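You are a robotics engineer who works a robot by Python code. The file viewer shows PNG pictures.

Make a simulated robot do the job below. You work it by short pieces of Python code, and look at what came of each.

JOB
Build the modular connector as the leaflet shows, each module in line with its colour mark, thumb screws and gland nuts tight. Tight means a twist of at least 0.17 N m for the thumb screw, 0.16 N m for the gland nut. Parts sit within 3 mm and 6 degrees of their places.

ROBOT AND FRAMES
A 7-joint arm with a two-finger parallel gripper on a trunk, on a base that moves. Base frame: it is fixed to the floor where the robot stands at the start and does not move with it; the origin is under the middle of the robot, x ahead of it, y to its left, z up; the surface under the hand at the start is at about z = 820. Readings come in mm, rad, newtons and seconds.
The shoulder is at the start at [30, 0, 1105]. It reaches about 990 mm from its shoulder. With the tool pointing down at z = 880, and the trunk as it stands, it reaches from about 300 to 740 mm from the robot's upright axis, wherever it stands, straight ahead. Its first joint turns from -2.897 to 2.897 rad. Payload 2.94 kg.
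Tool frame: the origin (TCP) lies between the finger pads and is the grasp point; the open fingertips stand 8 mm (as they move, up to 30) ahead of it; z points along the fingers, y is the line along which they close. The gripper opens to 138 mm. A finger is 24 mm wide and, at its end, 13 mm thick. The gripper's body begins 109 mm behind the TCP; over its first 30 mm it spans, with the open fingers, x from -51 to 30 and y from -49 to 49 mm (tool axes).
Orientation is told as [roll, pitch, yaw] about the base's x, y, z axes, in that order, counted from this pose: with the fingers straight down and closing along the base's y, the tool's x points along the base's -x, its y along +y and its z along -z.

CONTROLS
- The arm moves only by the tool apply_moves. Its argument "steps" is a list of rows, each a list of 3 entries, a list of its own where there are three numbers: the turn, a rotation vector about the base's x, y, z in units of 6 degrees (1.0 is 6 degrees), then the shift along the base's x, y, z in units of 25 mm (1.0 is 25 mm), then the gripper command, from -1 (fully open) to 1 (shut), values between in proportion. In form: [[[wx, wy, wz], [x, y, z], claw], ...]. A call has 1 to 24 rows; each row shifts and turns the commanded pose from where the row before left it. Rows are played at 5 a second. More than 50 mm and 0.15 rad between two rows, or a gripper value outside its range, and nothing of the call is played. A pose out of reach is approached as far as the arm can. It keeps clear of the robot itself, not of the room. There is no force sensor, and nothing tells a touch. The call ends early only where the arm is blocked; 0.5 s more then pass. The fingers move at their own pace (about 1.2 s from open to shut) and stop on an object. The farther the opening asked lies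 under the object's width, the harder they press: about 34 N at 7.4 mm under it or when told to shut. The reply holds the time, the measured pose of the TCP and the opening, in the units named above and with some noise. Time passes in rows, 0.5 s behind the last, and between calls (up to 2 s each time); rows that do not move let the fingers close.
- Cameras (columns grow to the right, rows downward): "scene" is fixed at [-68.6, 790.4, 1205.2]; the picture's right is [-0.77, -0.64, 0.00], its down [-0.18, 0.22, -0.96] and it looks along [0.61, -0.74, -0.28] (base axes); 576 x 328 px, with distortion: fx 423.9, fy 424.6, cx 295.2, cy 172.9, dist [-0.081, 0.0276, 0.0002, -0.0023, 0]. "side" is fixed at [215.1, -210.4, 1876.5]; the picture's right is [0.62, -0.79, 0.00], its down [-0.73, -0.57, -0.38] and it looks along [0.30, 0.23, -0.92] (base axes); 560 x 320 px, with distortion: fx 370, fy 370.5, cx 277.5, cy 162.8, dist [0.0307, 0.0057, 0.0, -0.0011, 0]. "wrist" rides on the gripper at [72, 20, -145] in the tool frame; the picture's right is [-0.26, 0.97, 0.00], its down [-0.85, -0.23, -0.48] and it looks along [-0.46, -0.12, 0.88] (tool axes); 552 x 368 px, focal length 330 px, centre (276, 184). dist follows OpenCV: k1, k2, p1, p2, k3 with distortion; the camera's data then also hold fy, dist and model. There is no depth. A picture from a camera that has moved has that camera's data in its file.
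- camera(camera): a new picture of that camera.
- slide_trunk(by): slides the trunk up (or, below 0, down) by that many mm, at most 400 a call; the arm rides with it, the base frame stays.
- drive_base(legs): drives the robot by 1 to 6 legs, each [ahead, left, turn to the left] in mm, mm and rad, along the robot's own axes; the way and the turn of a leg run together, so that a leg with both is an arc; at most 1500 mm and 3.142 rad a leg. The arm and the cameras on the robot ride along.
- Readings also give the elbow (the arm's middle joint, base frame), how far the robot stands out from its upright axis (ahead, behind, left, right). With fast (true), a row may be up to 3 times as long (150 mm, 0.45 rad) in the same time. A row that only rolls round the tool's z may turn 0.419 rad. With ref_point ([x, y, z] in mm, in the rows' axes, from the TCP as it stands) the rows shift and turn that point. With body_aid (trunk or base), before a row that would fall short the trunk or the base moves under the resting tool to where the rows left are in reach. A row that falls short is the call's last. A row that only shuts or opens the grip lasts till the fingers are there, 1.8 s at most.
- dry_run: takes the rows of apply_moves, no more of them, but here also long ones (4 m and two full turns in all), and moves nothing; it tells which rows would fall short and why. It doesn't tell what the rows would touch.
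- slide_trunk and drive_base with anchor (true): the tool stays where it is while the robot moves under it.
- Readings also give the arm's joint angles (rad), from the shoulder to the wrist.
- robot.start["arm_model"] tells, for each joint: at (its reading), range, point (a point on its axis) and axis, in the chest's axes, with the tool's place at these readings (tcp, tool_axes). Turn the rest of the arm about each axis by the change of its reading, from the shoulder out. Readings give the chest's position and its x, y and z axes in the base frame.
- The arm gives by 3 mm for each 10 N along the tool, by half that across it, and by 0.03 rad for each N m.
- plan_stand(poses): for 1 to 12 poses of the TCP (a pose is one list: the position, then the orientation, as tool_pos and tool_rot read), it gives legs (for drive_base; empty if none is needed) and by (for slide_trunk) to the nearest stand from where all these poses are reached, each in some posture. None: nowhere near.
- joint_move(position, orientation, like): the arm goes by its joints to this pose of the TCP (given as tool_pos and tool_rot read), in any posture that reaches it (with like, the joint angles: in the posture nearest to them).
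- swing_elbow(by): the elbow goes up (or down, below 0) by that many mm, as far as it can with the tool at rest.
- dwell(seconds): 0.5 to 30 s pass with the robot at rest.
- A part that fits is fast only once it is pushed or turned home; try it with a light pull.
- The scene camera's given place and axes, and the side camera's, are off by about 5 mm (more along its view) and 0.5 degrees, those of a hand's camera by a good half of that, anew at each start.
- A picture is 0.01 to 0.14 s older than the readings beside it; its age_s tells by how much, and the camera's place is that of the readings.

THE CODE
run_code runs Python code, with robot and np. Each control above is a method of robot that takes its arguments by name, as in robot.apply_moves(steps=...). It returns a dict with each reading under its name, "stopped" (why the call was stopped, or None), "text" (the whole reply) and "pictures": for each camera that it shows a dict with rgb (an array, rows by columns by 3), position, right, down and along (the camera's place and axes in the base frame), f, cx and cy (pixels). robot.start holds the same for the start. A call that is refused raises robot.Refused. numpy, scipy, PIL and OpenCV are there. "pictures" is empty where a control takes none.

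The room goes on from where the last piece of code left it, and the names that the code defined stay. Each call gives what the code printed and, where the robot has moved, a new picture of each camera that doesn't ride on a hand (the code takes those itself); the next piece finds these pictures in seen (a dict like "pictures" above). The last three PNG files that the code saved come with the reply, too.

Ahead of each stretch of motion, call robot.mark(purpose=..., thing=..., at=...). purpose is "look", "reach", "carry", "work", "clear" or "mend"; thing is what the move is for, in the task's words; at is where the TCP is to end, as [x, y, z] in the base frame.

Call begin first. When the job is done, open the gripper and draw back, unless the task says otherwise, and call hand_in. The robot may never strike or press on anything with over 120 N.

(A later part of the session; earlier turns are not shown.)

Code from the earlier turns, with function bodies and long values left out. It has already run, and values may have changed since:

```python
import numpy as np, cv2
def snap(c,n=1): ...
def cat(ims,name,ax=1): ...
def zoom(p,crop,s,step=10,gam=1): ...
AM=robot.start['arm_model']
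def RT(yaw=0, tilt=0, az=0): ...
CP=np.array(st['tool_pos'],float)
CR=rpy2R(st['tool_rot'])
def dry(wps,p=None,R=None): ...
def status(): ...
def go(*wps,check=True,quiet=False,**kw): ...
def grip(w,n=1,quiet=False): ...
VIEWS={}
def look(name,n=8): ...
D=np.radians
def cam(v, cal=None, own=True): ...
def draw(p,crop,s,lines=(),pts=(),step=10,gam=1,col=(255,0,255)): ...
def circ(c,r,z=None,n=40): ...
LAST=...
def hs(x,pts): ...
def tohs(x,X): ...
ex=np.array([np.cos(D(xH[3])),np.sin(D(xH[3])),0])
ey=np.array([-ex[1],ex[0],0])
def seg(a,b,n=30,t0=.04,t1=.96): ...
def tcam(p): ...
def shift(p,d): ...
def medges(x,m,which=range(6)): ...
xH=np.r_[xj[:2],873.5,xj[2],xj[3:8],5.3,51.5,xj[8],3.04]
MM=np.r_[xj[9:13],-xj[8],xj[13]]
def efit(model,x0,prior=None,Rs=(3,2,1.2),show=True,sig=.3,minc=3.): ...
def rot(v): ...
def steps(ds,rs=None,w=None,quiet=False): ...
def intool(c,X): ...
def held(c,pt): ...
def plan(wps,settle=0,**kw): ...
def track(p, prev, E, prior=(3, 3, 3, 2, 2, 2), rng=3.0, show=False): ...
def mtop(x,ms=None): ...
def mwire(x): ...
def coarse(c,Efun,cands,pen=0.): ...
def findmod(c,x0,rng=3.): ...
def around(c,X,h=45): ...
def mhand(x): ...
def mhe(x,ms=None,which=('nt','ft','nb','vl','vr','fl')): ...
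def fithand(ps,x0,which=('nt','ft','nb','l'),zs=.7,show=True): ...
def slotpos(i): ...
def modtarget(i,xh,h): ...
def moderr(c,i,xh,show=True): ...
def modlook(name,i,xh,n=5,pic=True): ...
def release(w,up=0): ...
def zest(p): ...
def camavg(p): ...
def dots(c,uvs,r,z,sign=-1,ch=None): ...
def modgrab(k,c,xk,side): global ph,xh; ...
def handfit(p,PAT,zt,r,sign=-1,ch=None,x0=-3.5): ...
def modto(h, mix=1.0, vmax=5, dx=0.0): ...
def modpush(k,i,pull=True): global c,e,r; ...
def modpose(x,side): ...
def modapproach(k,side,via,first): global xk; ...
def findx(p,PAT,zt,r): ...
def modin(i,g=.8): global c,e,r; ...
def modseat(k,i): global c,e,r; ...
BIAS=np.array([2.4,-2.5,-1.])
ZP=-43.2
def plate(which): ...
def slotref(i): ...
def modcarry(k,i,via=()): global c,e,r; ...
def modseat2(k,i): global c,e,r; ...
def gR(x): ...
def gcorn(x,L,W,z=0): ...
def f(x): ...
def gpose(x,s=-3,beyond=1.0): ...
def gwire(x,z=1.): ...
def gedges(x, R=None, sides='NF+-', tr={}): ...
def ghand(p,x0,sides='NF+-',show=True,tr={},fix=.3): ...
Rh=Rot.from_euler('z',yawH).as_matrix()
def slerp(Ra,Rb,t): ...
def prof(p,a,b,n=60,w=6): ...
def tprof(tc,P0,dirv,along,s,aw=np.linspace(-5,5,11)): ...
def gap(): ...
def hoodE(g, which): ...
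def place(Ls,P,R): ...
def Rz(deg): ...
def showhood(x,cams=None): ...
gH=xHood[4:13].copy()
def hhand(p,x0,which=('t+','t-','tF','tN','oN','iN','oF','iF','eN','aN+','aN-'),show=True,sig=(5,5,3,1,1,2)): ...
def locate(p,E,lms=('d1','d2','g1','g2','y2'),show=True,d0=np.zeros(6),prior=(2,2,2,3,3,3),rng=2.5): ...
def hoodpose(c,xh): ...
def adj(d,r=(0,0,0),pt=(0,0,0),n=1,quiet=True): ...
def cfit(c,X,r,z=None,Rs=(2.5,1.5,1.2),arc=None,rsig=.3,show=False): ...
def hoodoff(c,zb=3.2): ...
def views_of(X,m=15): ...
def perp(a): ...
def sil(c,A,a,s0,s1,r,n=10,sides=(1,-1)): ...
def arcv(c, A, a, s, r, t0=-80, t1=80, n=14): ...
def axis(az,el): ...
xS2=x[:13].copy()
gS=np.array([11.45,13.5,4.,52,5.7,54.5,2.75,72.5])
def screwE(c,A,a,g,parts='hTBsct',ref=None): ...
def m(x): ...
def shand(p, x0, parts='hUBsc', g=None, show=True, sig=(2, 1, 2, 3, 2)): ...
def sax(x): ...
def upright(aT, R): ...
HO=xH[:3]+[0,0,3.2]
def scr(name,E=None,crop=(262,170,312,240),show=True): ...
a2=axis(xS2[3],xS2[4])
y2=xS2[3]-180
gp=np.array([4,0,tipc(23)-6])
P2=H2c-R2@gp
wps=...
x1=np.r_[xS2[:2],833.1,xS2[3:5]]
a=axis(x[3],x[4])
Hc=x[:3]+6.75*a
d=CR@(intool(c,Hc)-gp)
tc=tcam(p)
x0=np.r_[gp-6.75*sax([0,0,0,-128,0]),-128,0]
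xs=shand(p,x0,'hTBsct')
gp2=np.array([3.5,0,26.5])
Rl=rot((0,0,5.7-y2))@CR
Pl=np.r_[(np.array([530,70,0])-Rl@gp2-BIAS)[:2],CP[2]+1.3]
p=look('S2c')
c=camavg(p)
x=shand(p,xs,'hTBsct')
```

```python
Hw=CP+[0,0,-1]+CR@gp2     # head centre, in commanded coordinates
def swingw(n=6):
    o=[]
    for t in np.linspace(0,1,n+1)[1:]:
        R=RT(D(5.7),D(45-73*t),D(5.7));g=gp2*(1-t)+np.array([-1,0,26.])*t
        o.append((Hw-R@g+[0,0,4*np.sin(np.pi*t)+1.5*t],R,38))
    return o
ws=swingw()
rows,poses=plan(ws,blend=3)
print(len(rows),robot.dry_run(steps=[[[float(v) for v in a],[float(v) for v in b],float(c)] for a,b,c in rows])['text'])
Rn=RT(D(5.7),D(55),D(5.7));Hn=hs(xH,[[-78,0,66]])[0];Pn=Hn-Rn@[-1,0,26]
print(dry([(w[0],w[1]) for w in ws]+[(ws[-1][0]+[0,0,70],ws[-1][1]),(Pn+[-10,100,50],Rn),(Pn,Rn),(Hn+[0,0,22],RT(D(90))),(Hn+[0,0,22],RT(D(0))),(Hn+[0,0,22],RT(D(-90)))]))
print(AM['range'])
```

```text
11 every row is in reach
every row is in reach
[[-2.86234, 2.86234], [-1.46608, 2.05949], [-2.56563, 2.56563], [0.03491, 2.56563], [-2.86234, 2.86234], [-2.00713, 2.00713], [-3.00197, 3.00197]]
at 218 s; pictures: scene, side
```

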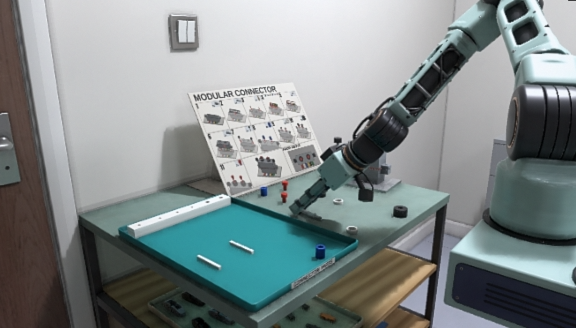

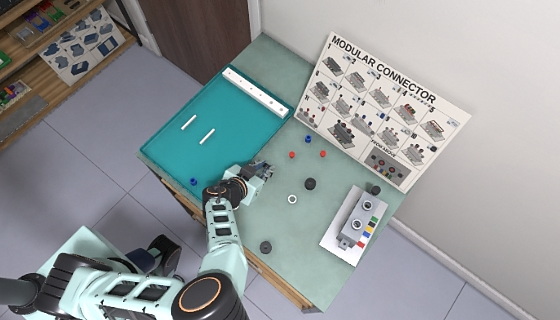

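```python
steps([[0,0,-1]],quiet=True)
grip(44,quiet=True)
def swingw(n=8):
    o=[]
    for t in np.linspace(0,1,n+1)[1:]:
        R=RT(D(5.7),D(45-73*t),D(5.7));g=gp2*(1-t)+np.array([-1,0,26.])*t
        o.append((Hw-R@g+[0,0,8*np.sin(np.pi*t)**.7+3*t],R,44))
    return o
ws=swingw()
robot.mark(purpose='reach',thing='thumb screw',at=[float(v) for v in ws[-1][0]])
go(*ws,blend=3,wmax=.115,settle=1)
p=look('S2d');c=camavg(p)
x1=np.r_[np.array([530,70,832.2])-6.75*axis(185,-7.2),185,-7.2]
cat([draw(c,(160,60,400,280),4,lines=screwE(c,x1[:3],axis(x1[3],x1[4]),gS,'hTUBscte'),gam=.8)],'a.png')
```

```text
t 222.8 cmd [538.9  73.6 860.3] read [542.0, 70.7, 858.5] cam-cmd [ 2.03 -2.59 -1.22] rot err mrad [-1.7 -2.5  3.8] w 44.2 q [-0.325, 1.262, -0.948, 1.038, -2.456, -1.648, 2.569]
at 223 s; pictures: scene, side, a.png
```

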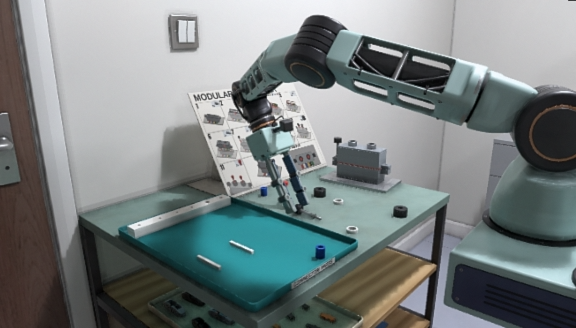

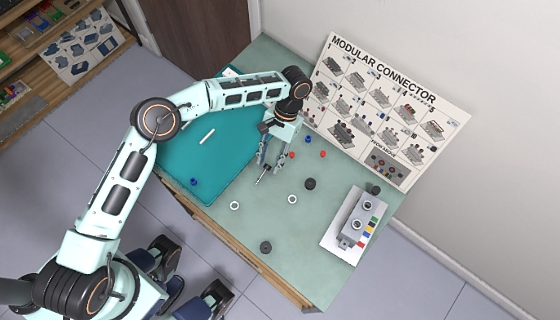

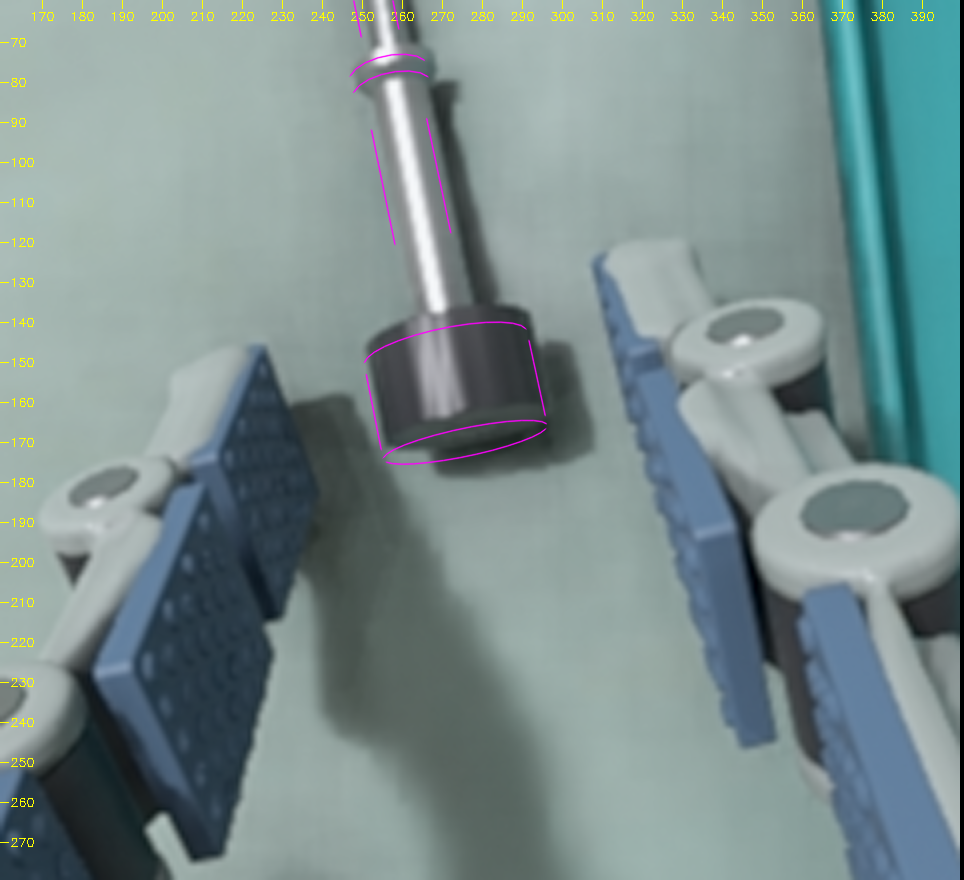

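```python
x1[:3]+=[-2,0,0]
x=efit(lambda x:[(c,L) for L in screwE(c,x[:3],axis(x[3],x[4]),gS,'hTUsc',ref=(x1[:3],axis(x1[3],x1[4])))+[arcv(c,x[:3],axis(x[3],x[4]),gS[1],gS[0])]],x1,lambda x:(x-x1)/[5,5,1,3,.3],Rs=(3,2.5,1.5,1.2))
a=axis(x[3],x[4]);Hc=x[:3]+6.75*a
print('head in tool',intool(c,Hc),'axis in tool',a@c['tR'])
cat([draw(c,(200,20,340,200),5,lines=screwE(c,x[:3],a,gS,'hTUBscte'),gam=.6)],'a.png')
d=CR@(intool(c,Hc)-[-1,0,26.0]);print(d)
```

```text
x [534.66  71.01 832.64 184.47  -7.82] n 99 rms 0.34 bad edges [(7, -0.42), (8, 0.4)]
head in tool [-0.90081091  0.97238    30.31260574] axis in tool [0.81200238 0.02532765 0.58310432]
[-2.19835732  0.75778652 -3.7612384 ]
at 223 s; pictures: a.png
```

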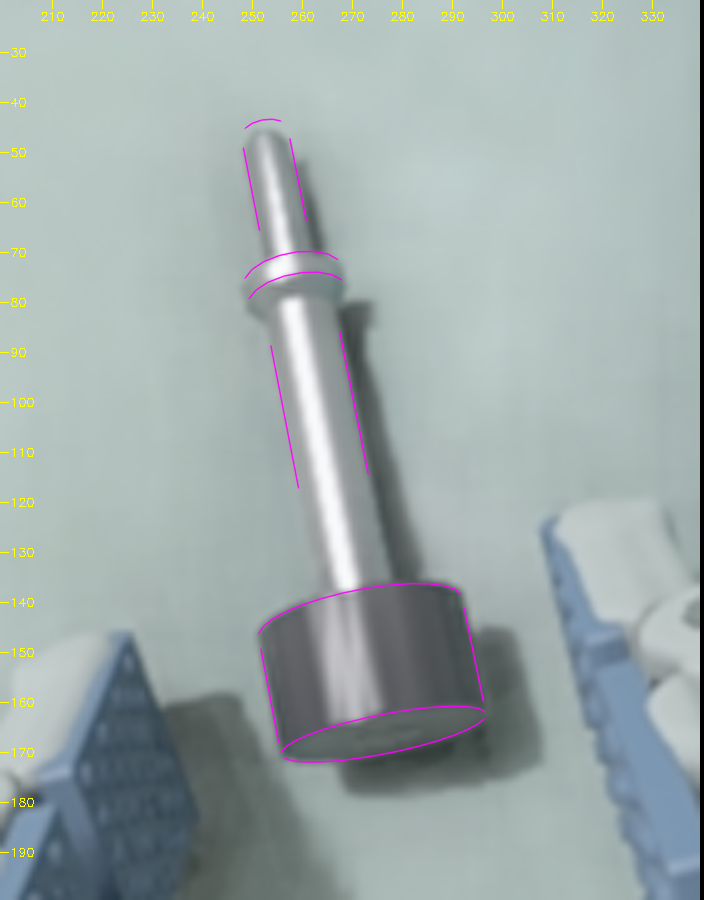

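```python
gS[7]=71.3;gS[6]=2.55;gS[2]=3.9;gS[5]=54.3
steps([d*.55,d*.45],[[0,0,-.5],[0,0,-.4]],w=36,quiet=True)
grip(12)
p=look('S2e');tc=tcam(p)
x0=np.r_[np.array([-1,0,26.])-6.75*sax([0,0,0,-54.5,0]),-54.5,0]
def shand2(p,x0,show=True,parts='TUscte',sig=(2,.3,2,3,2)):
    tc=tcam(p)
    mm=lambda x:[(tc,L) for L in screwE(tc,x[:3],sax(x),gS,parts,ref=(x0[:3],sax(x0)))+[arcv(tc,x[:3],sax(x),gS[1],gS[0],-60,60)]]
    xp=x0.copy();xp[1]=0
    return efit(mm,x0,lambda x:(x-xp)/np.array(sig),Rs=(2.5,1.5,1.2),show=show)
xs=shand2(p,x0)
cat([draw(tc,(200,20,340,200),5,lines=screwE(tc,xs[:3],sax(xs),gS,'hTUBscte'),gam=.6),zoom(p,(200,20,340,200),5,gam=.6)],'a.png')
```

```text
t 224.4 cmd [536.7  74.4 856.5] read [540.0, 71.5, 856.3] cam-cmd [ 3.38 -1.39 -1.61] rot err mrad [ 0.9 -0.2  1.4] w 23.2 q [-0.325, 1.264, -0.948, 1.045, -2.449, -1.644, 2.581]
x [ -5.63   0.21  21.41 -53.43   0.16] n 101 rms 0.41 bad edges [(5, -0.45), (6, -0.41), (7, 0.35), (8, 0.4)]
at 224 s; pictures: scene, side, a.png
```

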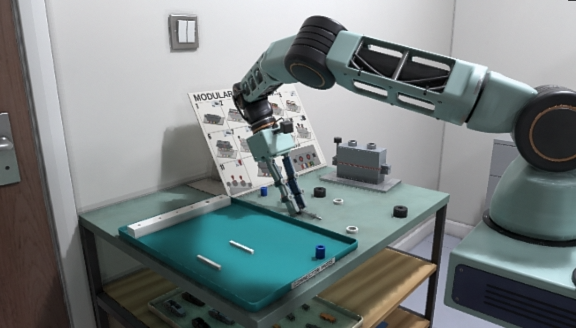

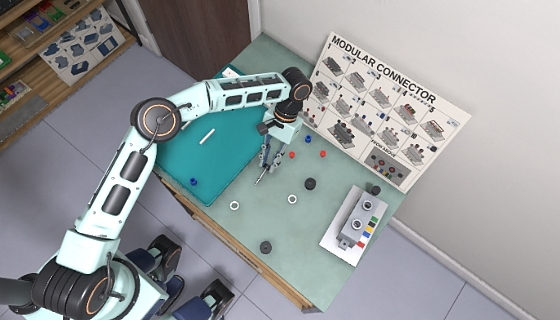

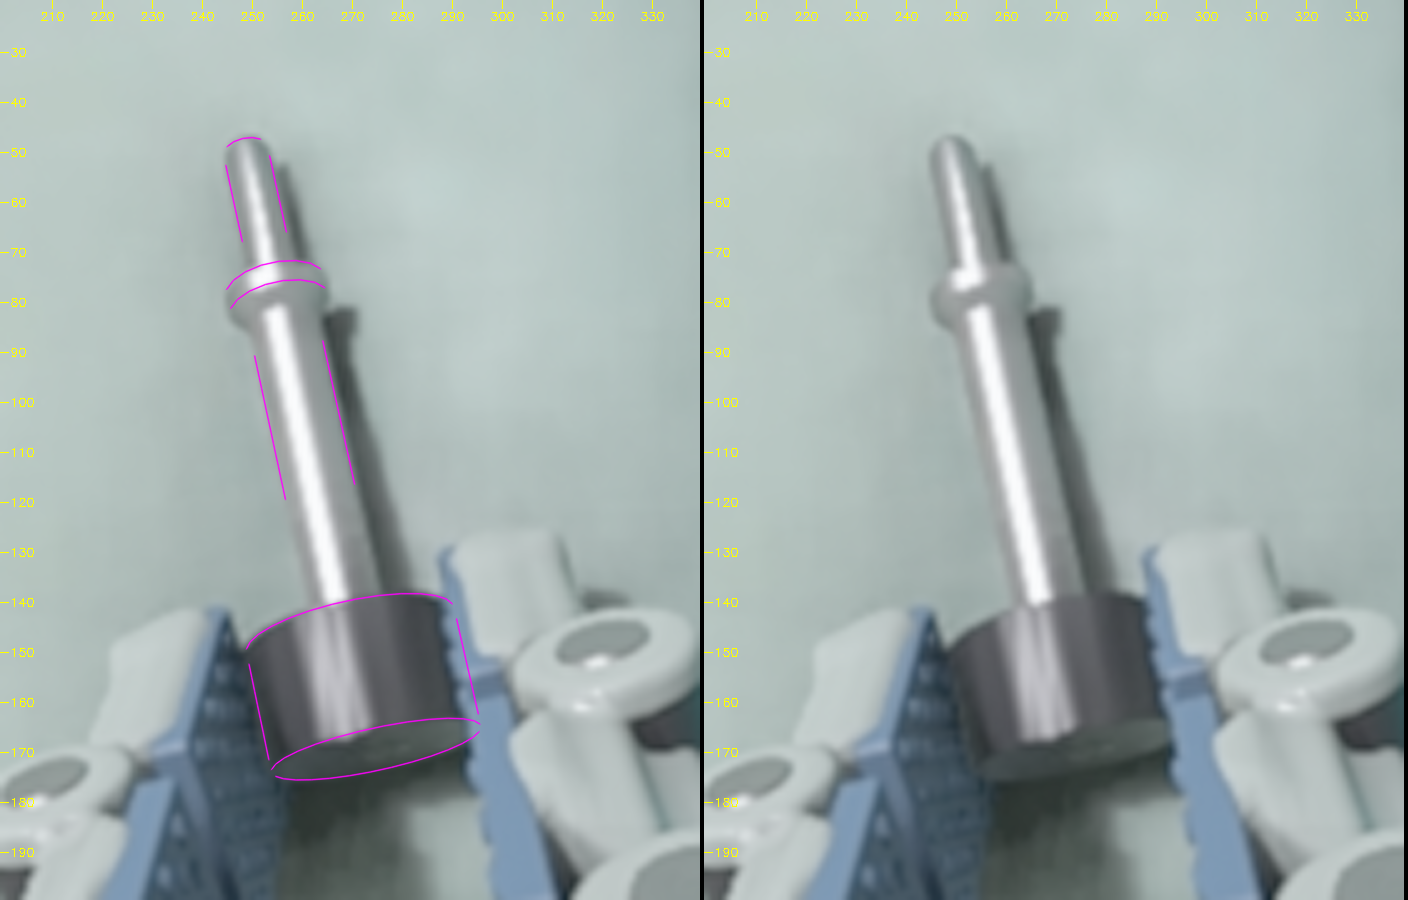

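```python
Ls=71.3
xs[3]=-53.9
tipT=xs[:3]+Ls*sax(xs);print(tipT)
Rn=upright(sax(xs),RT(D(5.7),D(54),D(5.7)))
holeN=hs(xH,[[-78.5,.3,11.0]])[0]
Pn=holeN-Rn@tipT
pre=Pn-BIAS+[0,0,10]
wps=[(CP+[-8,-10,62],slerp(CR,Rn,.12),12),(np.array([470,-90,975.]),slerp(CR,Rn,.75),12),(pre+[-12,40,14],Rn,12),(pre,Rn,12)]
rows,poses=plan(wps)
for P_,R_,_ in poses: print((P_+BIAS).round(0),(P_+BIAS+R_@tipT).round(0))
print(robot.dry_run(steps=[[[float(v) for v in a],[float(v) for v in b],float(c)] for a,b,c in rows])['text'])
```

```text
[51.98415778  0.40784054 63.41665627]
[537.  69. 874.] [463.  63. 839.]
[531.  60. 909.] [461.  54. 866.]
[524.  42. 924.] [460.  37. 873.]
[515.  20. 933.] [459.  16. 873.]
[507.  -2. 941.] [459.  -6. 875.]
[498. -24. 949.] [459. -27. 877.]
[490. -47. 957.] [460. -49. 881.]
[481. -69. 965.] [462. -70. 886.]
[473. -92. 972.] [464. -92. 890.]
[ 460. -128.  978.] [ 461. -128.  896.]
[ 447. -166.  983.] [ 458. -165.  902.]
[ 437. -204.  986.] [ 457. -202.  906.]
[ 442. -231.  978.] [ 462. -229.  899.]
[ 446. -244.  974.] [ 466. -241.  894.]
every row is in reach
at 224 s; pictures: scene, side
```

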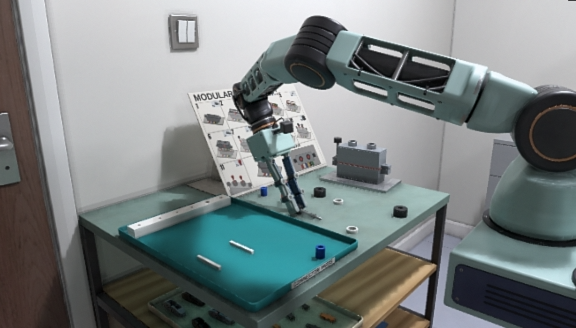

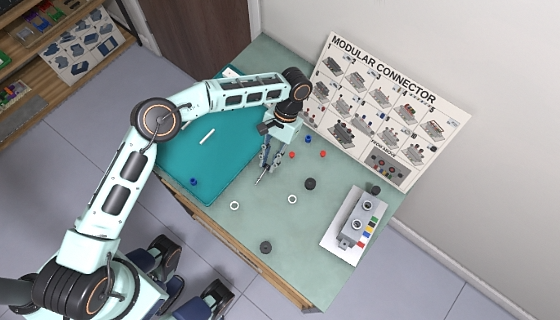

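```python
robot.mark(purpose='carry',thing='thumb screw',at=[float(v) for v in Pn-BIAS+[0,0,-14]])
go(*wps,settle=1)
p=look('S2f');c=cam(p);tc=tcam(p)
EL=place(hoodE(gH,['t+','tN','t-','vN+','vN-','eN','aN','aN+','aN-','oN']),HO,Rh)+plate(['N','+N','-N'])
im=draw(c,(100,0,460,290),3.4,lines=EL+[held(c,np.zeros(3))+L_@c['tR'].T for L_ in screwE(tc,xs[:3],sax(xs),gS,'hTUBscte')],gam=.7)
cat([im],'a.png')
```

```text
t 227.7 cmd [ 443.2 -241.1  974.9] read [444.4, -244.4, 976.2] cam-cmd [ 0.79 -3.41 -0.23] rot err mrad [-0.3 -0.1 -1.7] w 23.2 q [0.475, 0.702, -0.794, 1.951, -1.457, -1.264, 0.817]
at 228 s; pictures: scene, side, a.png
```

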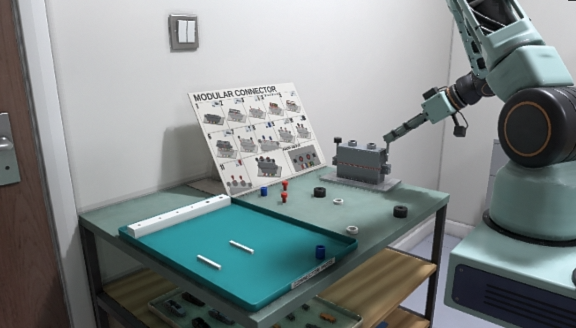

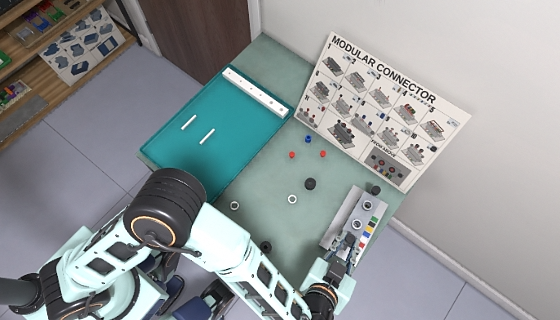

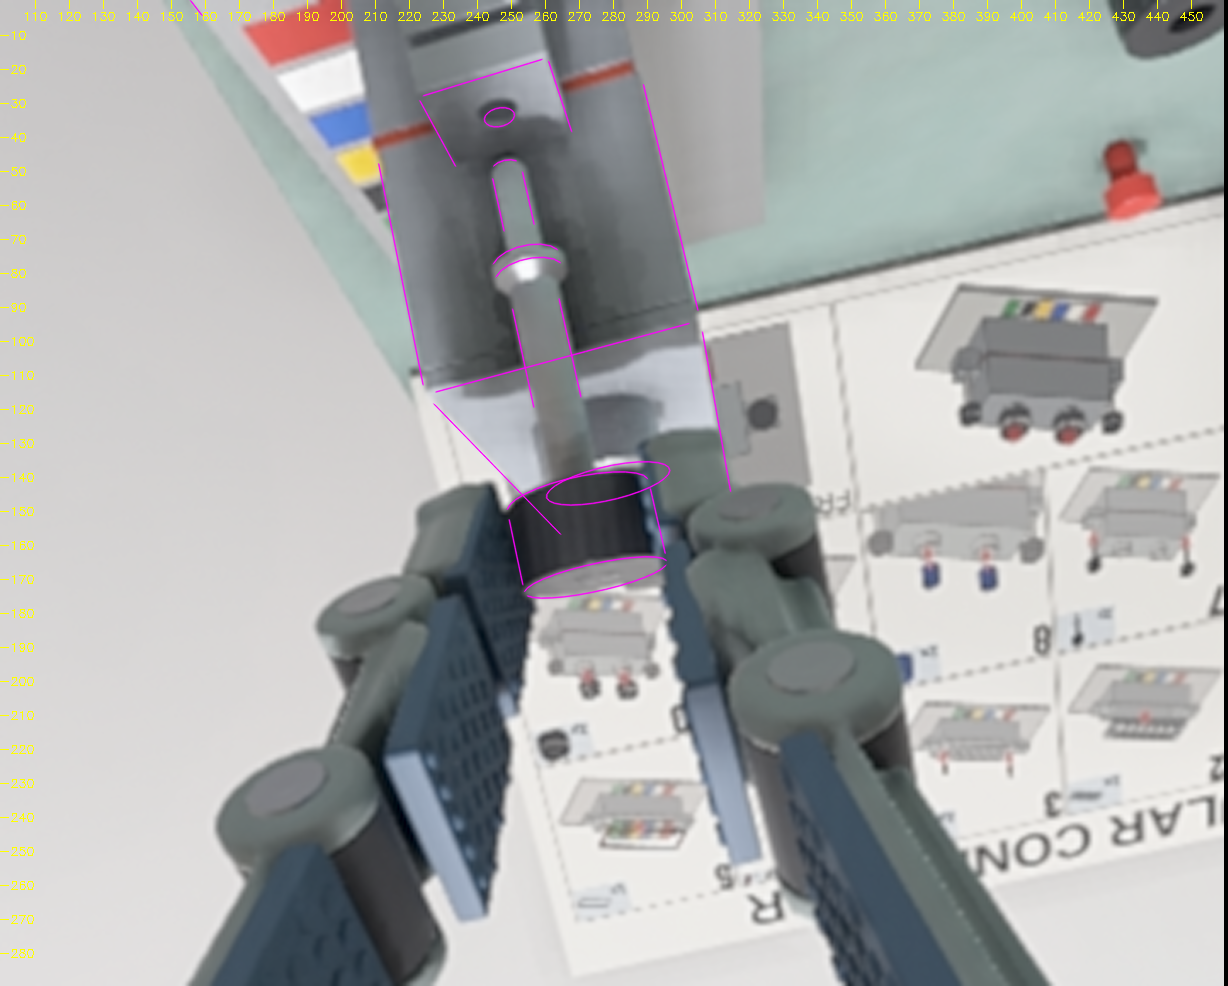

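```python
HO2=hs(xH,[[-.4,.25,3.2]])[0]
EN=place(hoodE(gH,['aN','aN+','aN-','vN+','vN-']),HO2,Rh)+[circ(holeN,3.5,n=20)]+place([seg([-66.1,-25,0],[-66.1,-12,0],8),seg([-66.1,12,0],[-66.1,25,0],8),seg([-66.1,-25,-3.1],[-66.1,-14,-3.1],8),seg([-66.1,14,-3.1],[-66.1,25,-3.1],8),seg([-66.1,-25,gH[2]],[-66.1,-8,gH[2]],8),seg([-66.1,8,gH[2]],[-66.1,25,gH[2]],8),seg([-66,-25.1,gH[2]],[-30,-25.1,gH[2]],10)],HO2,Rh)+[hs(xH,seg([104.7,57.2,ZP],[20,57.2,ZP],20)),hs(xH,seg([104.7,57.2,ZP],[104.7,35,ZP],8))]+medges(xH,MM,[3,5])
c=track(p,None,EN,show=True);print([round(float(np.median(r)),2) if len(r) else None for r in efit.res])
x=shand2(p,xs)
print('tip',tohs(xH,held(c,tipT)).round(2),tohs(xH,held(c,x[:3]+Ls*sax(x))).round(2),'axis',(Rh.T@c['tR']@sax(xs)).round(3))
VIEWS['Sn']=snap('scene',20);cS=cam('Sn')
ES=place(hoodE(gH,['t+','tN','vF+','vN+','vN-','t-']),HO2,Rh)+[hs(xH,seg([-65,25,1.6],[65,25,1.6],30))][:0]
def scal(cS,E):
    cS=dict(cS);cS['tp']=np.array(cS['position']);cS['tR']=np.eye(3)
    d=efit(lambda d:[(shift(cS,np.r_[0,0,0,d]),L) for L in E],scal.d,lambda d:(d-scal.d)/[10,10,10],Rs=(2,1.5,1.2),sig=.3,show=True);scal.d=d
    return shift(cS,np.r_[0,0,0,d])
cS0=dict(cS);cS0['tp']=np.array(cS['position']);cS0['tR']=np.eye(3)
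scal.d=1000*(np.array(cS['down'])*(-2/424)+np.array(cS['right'])*(-2.8/424))
cS=scal(cS,ES)
A=held(c,xs[:3]);aw=c['tR']@sax(xs)
Lns=screwE(cS,A,aw,gS,'hTBscte')+ES+place(hoodE(gH,['aN','aN+','aN-','eN']),HO2,Rh)
cat([draw(cS,(368,130,398,175),18,lines=Lns),zoom(cS,(368,130,398,175),18),draw(c,(215,10,290,95),9.5,lines=EN+[held(c,np.zeros(3))+L_@c['tR'].T for L_ in screwE(tc,xs[:3],sax(xs),gS,'scte')],gam=.7)],'a.png')
```

```text
shift [-0.45  0.24  0.46  0.23 -5.66 -0.21] rms 0.5
[0.15, 0.25, -0.16, -0.39, 0.39, 0.38, 0.01, -0.02, -1.12, -1.27, -0.47, -0.3, 0.02, -0.03, -0.19, 0.71, -0.44, -0.03, -0.82, 0.31, 0.2, 0.13, -1.27]
x [ -5.71   0.2   22.08 -53.88   0.16] n 101 rms 0.47 bad edges [(2, -0.51), (5, -0.42), (6, -0.93)]
tip [-80.16  -0.25  22.34] [-79.55  -0.26  22.02] axis [ 0.006 -0.001 -1.   ]
x [8.39 0.48 3.29] n 124 rms 0.48 bad edges [(2, 0.7)]
at 228 s; pictures: a.png
```

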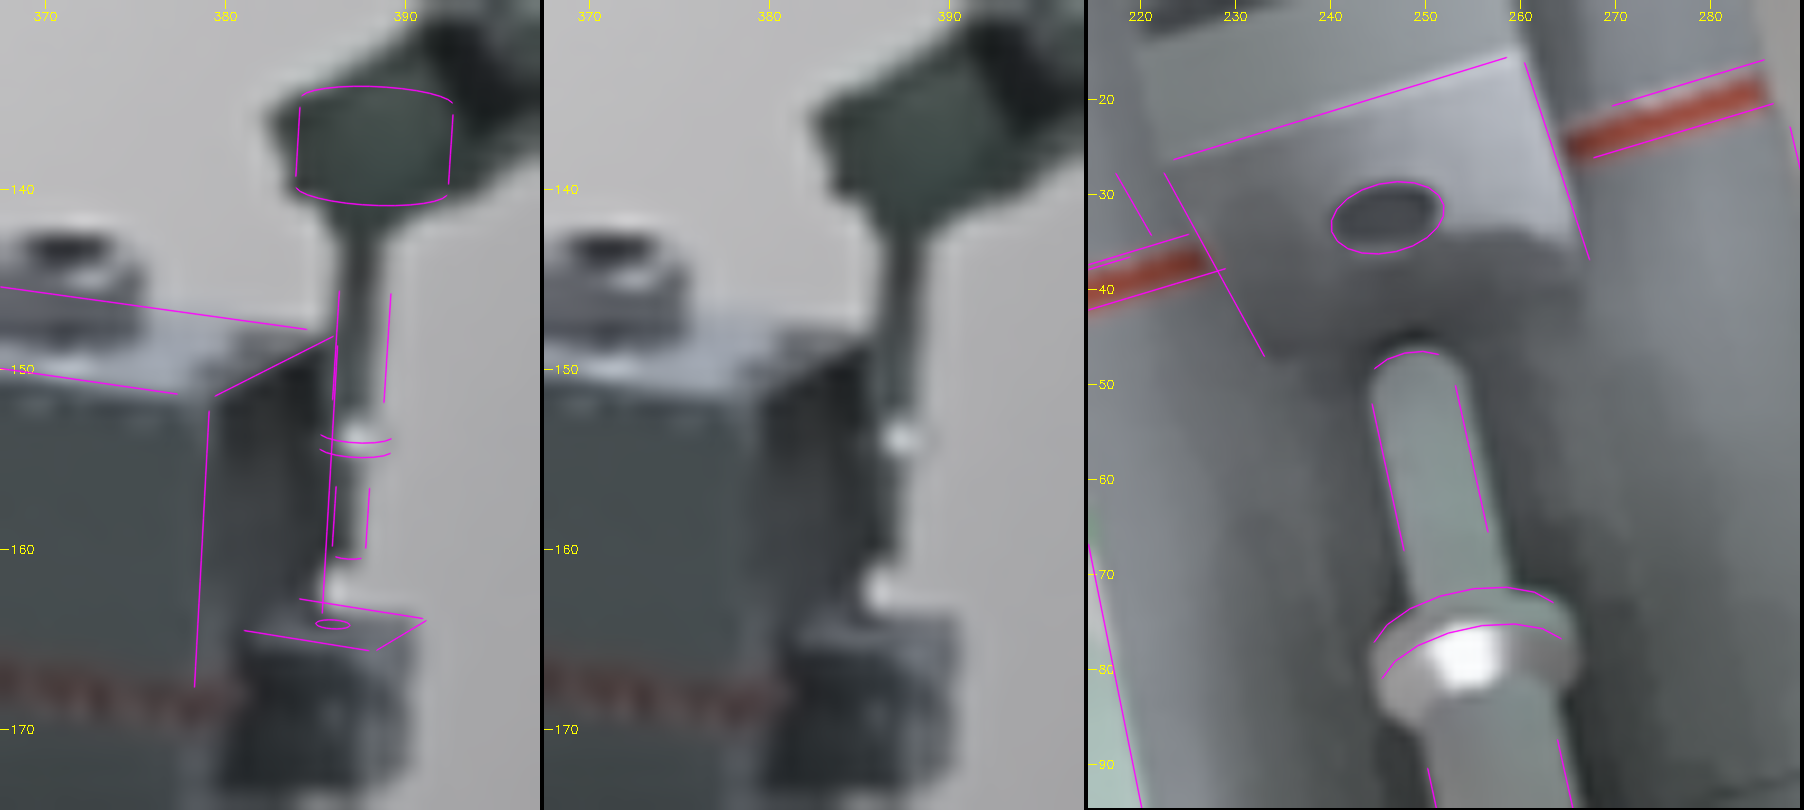

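```python
xs=x.copy();tipT=xs[:3]+Ls*sax(xs)
adj(1.0*ex+0.55*ey+[0,0,-9.],n=4)
def scrN(name):
    p=look(name);c=track(p,None,EN[:13]+EN[13:15]);tc=tcam(p)
    print('tip',tohs(xH,held(c,tipT)).round(2),'true-cmd',(c['tp']-CP).round(2),'d',c['d'].round(1),'rms',round(c['rms'],2));status()
    VIEWS['Sn']=snap('scene',16);cS=cam('Sn');cS['tp']=np.array(cS['position']);cS['tR']=np.eye(3);cS=shift(cS,np.r_[0,0,0,scal.d])
    Lns=screwE(cS,held(c,xs[:3]),c['tR']@sax(xs),gS,'hTBscte')+place(hoodE(gH,['aN','aN+','aN-','eN']),HO2,Rh)
    cat([draw(cS,(374,135,396,175),18,lines=Lns),zoom(cS,(374,135,396,175),18),draw(c,(215,20,290,100),9,lines=[circ(holeN,3.5)]+[held(c,np.zeros(3))+L_@c['tR'].T for L_ in screwE(tc,xs[:3],sax(xs),gS,'sc')],gam=.7)],'a.png')
    return c
c=scrN('S2g')
```

```text
tip [-79.99   0.95  11.75] true-cmd [-0.99 -2.7  -1.  ] d [-1.  -0.3 -0.8  0.2 -5.5 -2. ] rms 0.52
t 228.8 cmd [ 444.2 -240.5  965.9] read [444.9, -242.2, 963.2] cam-cmd [-0.   -2.38 -0.25] rot err mrad [ 0.6  1.8 -1.4] w 23.2 q [0.482, 0.719, -0.78, 1.958, -1.438, -1.264, 0.794]
at 229 s; pictures: scene, side, a.png
```

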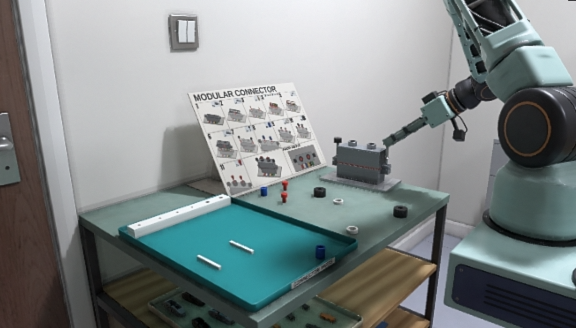

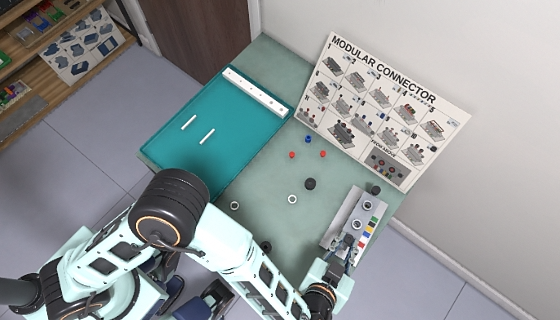

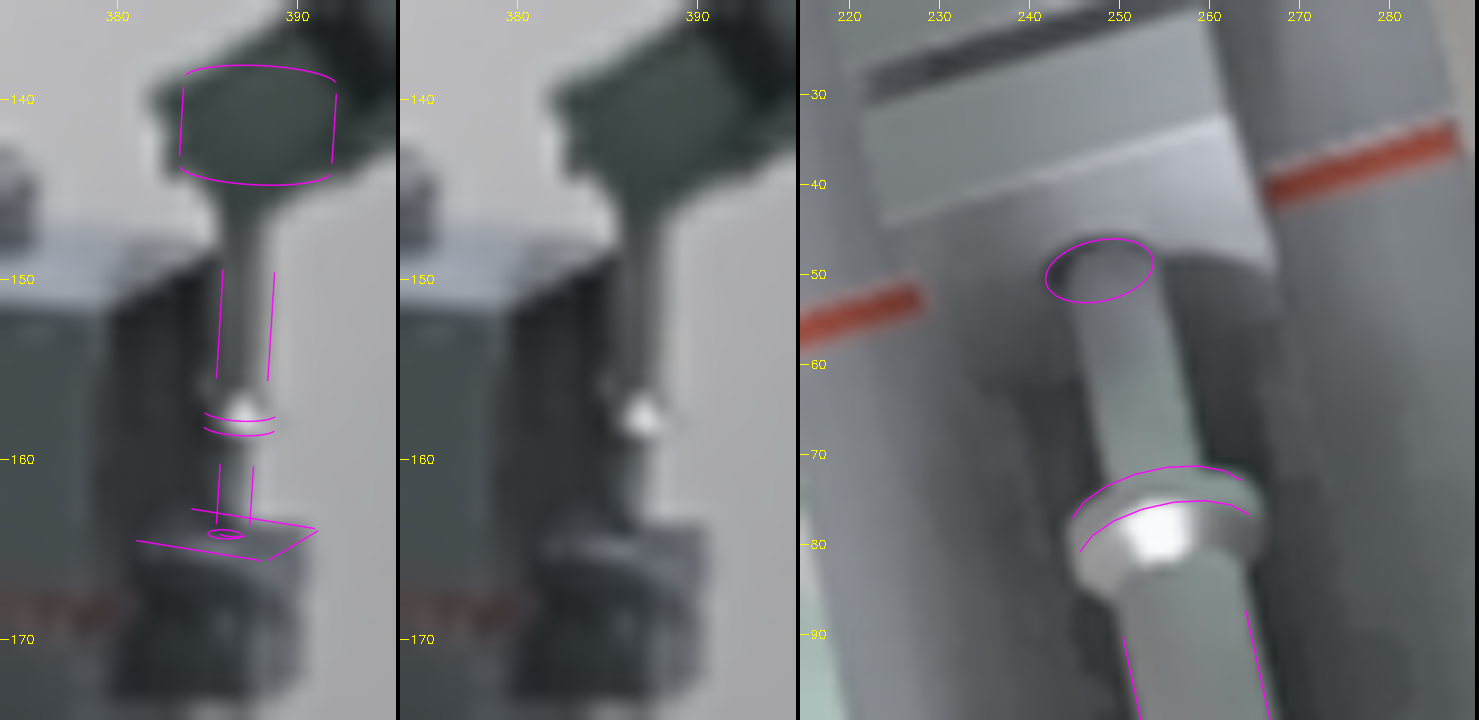

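```python
steps([1.45*ex-0.7*ey+[0,0,.2],[0,0,-1.5],[0,0,-2]],quiet=True)
c=scrN('S2h')
```

```text
tip [-78.59  -0.47   7.81] true-cmd [-0.87 -3.49 -1.62] d [-0.2  0.6 -0.4  0.5 -4.8 -1.5] rms 0.53
t 229.6 cmd [ 445.7 -241.   962.6] read [445.7, -244.3, 961.1] cam-cmd [-0.64 -4.1  -1.26] rot err mrad [ 1.5  2.5 -2.6] w 23.2 q [0.485, 0.73, -0.775, 1.951, -1.431, -1.262, 0.791]
at 230 s; pictures: scene, side, a.png
```

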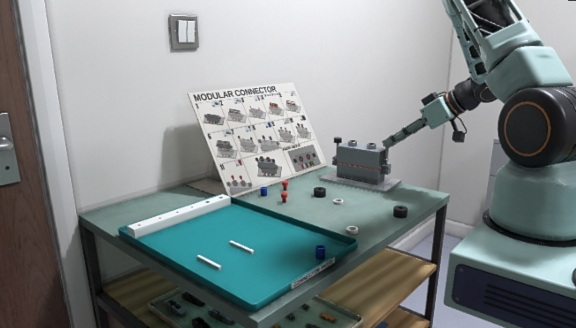

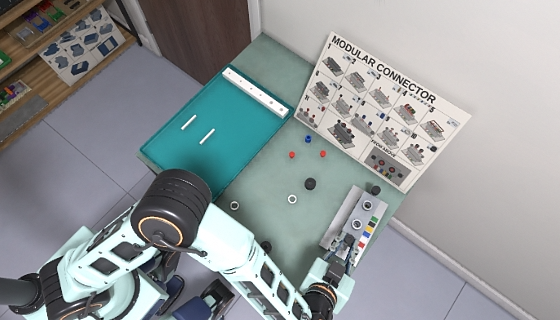

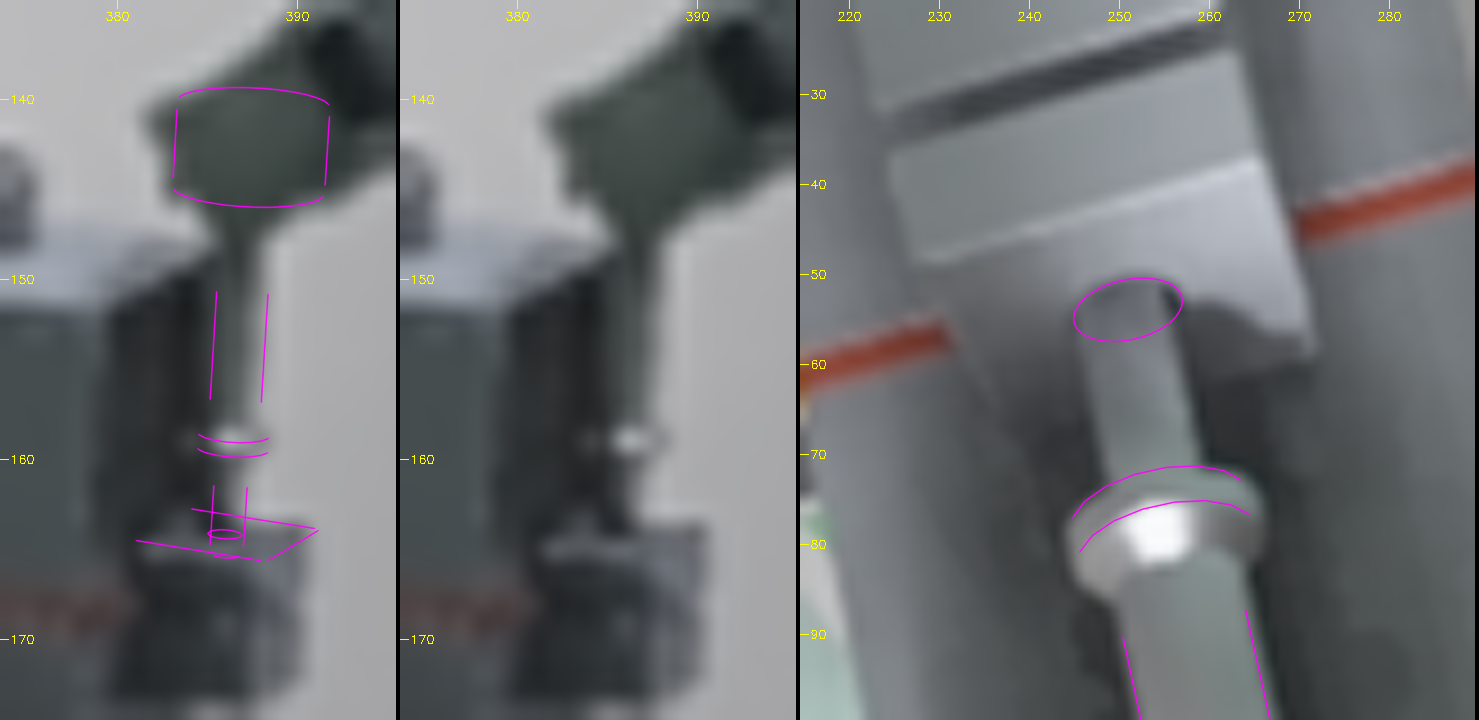

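```python
adj(0.3*ex+0.45*ey+[0,0,-10.5],n=5)
c=scrN('S2i')
```

```text
tip [-80.37   0.06  -1.64] true-cmd [-2.96 -3.12 -0.56] d [-3.7  1.  -0.3 -0.7 -1.9 -2.9] rms 0.56
t 230.9 cmd [ 446.  -240.5  952.1] read [445.3, -243.7, 951.3] cam-cmd [ 0.77 -4.08 -0.24] rot err mrad [-2.5 -0.6 -5.7] w 23.2 q [0.482, 0.757, -0.778, 1.96, -1.4, -1.272, 0.763]
at 231 s; pictures: scene, side, a.png
```

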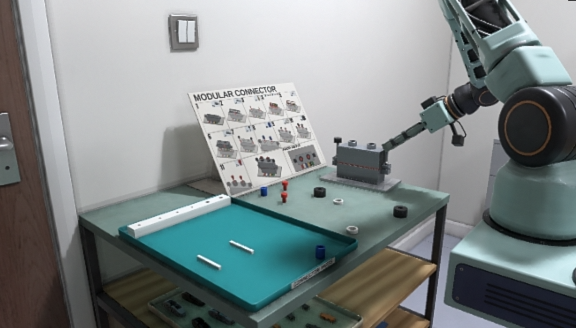

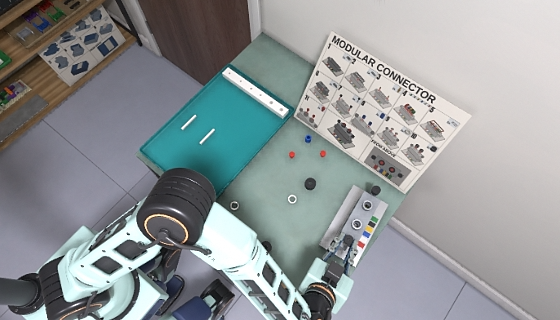

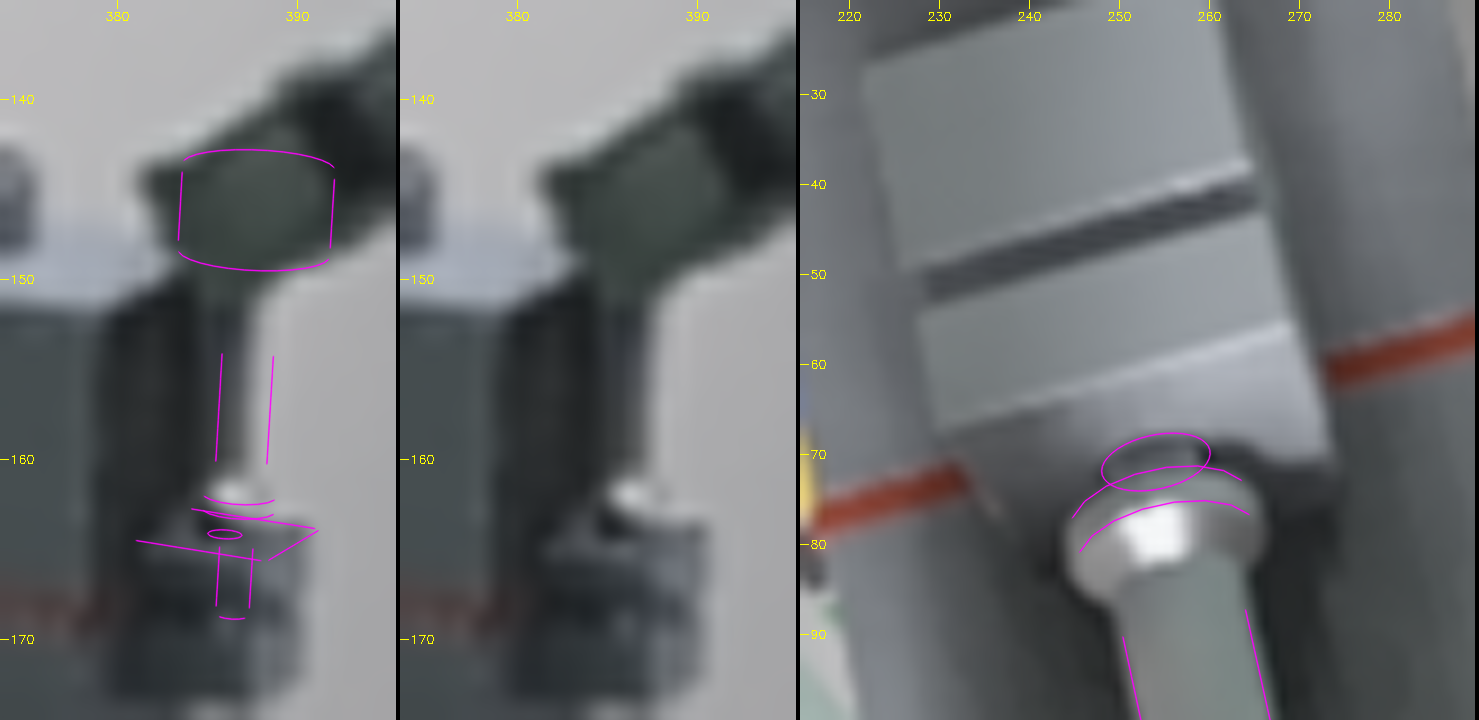

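```python
hcT=xs[:3]+6.75*sax(xs)
robot.mark(purpose='reach',thing='thumb screw',at=[float(v) for v in hs(xH,[[-78.3,0,87.]])[0]-BIAS])
grip(33,quiet=True)
p=look('S2j');c=track(p,None,EN[:15],prior=(1,1,1,3,3,3),rng=2);x=shand2(p,xs,sig=(3,3,3,3,3))
print('head top',tohs(xH,held(c,x[:3])).round(2),'held',tohs(xH,held(c,xs[:3])).round(2),(Rh.T@c['tR']@sax(x)).round(3))
Hw0=CP+CR@hcT
Hw1=hs(xH,[[-78.3,0,62.]])[0]-np.array([1.5,-2.7,-1])
print(Hw0,Hw1)
ws=[]
for t in np.linspace(0,1,7)[1:]:
    R=slerp(CR,RT(D(5.7)),t);ws.append((Hw0*(1-t)+Hw1*t-R@(hcT*(1-t)+np.array([0,0,25.1])*t)+[0,0,3*np.sin(np.pi*t)+1.5*t],R,33))
rows,poses=plan(ws,blend=3)
print(len(rows),robot.dry_run(steps=[[[float(v) for v in a],[float(v) for v in b],float(c)] for a,b,c in rows])['text'])
cat([zoom(p,(215,20,320,190),5,gam=.7)],'a.png')
```

```text
x [ -2.57   0.14  15.23 -50.67  -0.52] n 97 rms 0.43 bad edges [(6, 1.12)]
head top [-85.66   0.99  71.07] held [-78.27   1.02  69.61] [ 0.062 -0.013 -0.998]
[ 467.03448821 -238.25096154  936.92597867] [ 464.86603276 -238.95551886  936.5       ]
9 every row is in reach
at 232 s; pictures: scene, side, a.png
```

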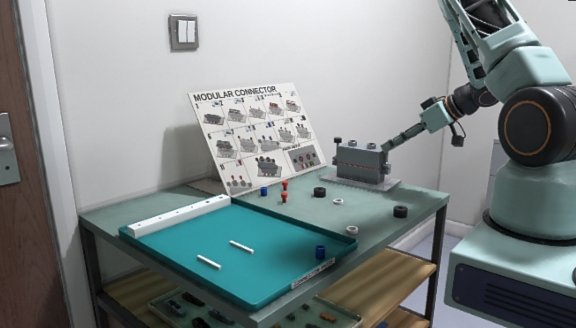

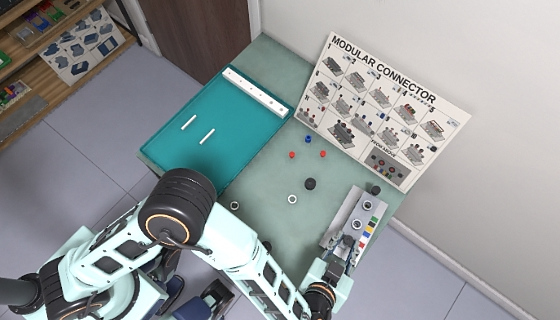

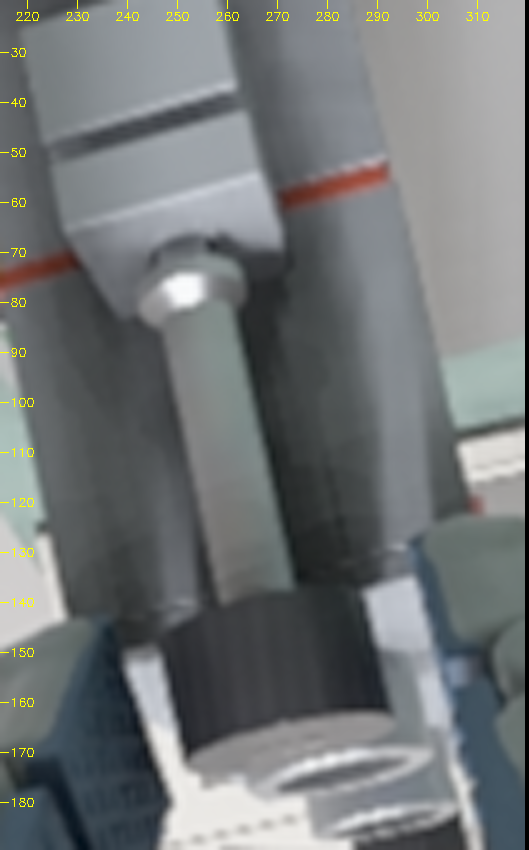

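```python
go(*ws,blend=3,settle=1)
print(LAST["joints allow a turn about the tool's z of"])
p=look('S2k');c=cam(p)
EV=place(hoodE(gH,['tN','t+','t-','aN','aN+','aN-','oN','iN']),HO2,Rh)+plate(['N','+N','-N'])
A=hs(xH,[[-78.3,0,68.8]])[0]
cat([draw(c,(130,0,430,260),3.6,lines=EV+screwE(c,A,np.array([0,0,-1.]),gS,'hTUBsc'),gam=.8)],'a.png')
```

```text
t 233.7 cmd [ 464.9 -239.   963.1] read [467.7, -242.9, 962.2] cam-cmd [ 1.51 -3.09 -0.37] rot err mrad [ 3.8  0.3 -2.5] w 32.5 q [0.119, 0.984, -1.11, 1.326, -2.267, -1.347, 1.827]
[1.222, -5.061]
at 234 s; pictures: scene, side, a.png
```

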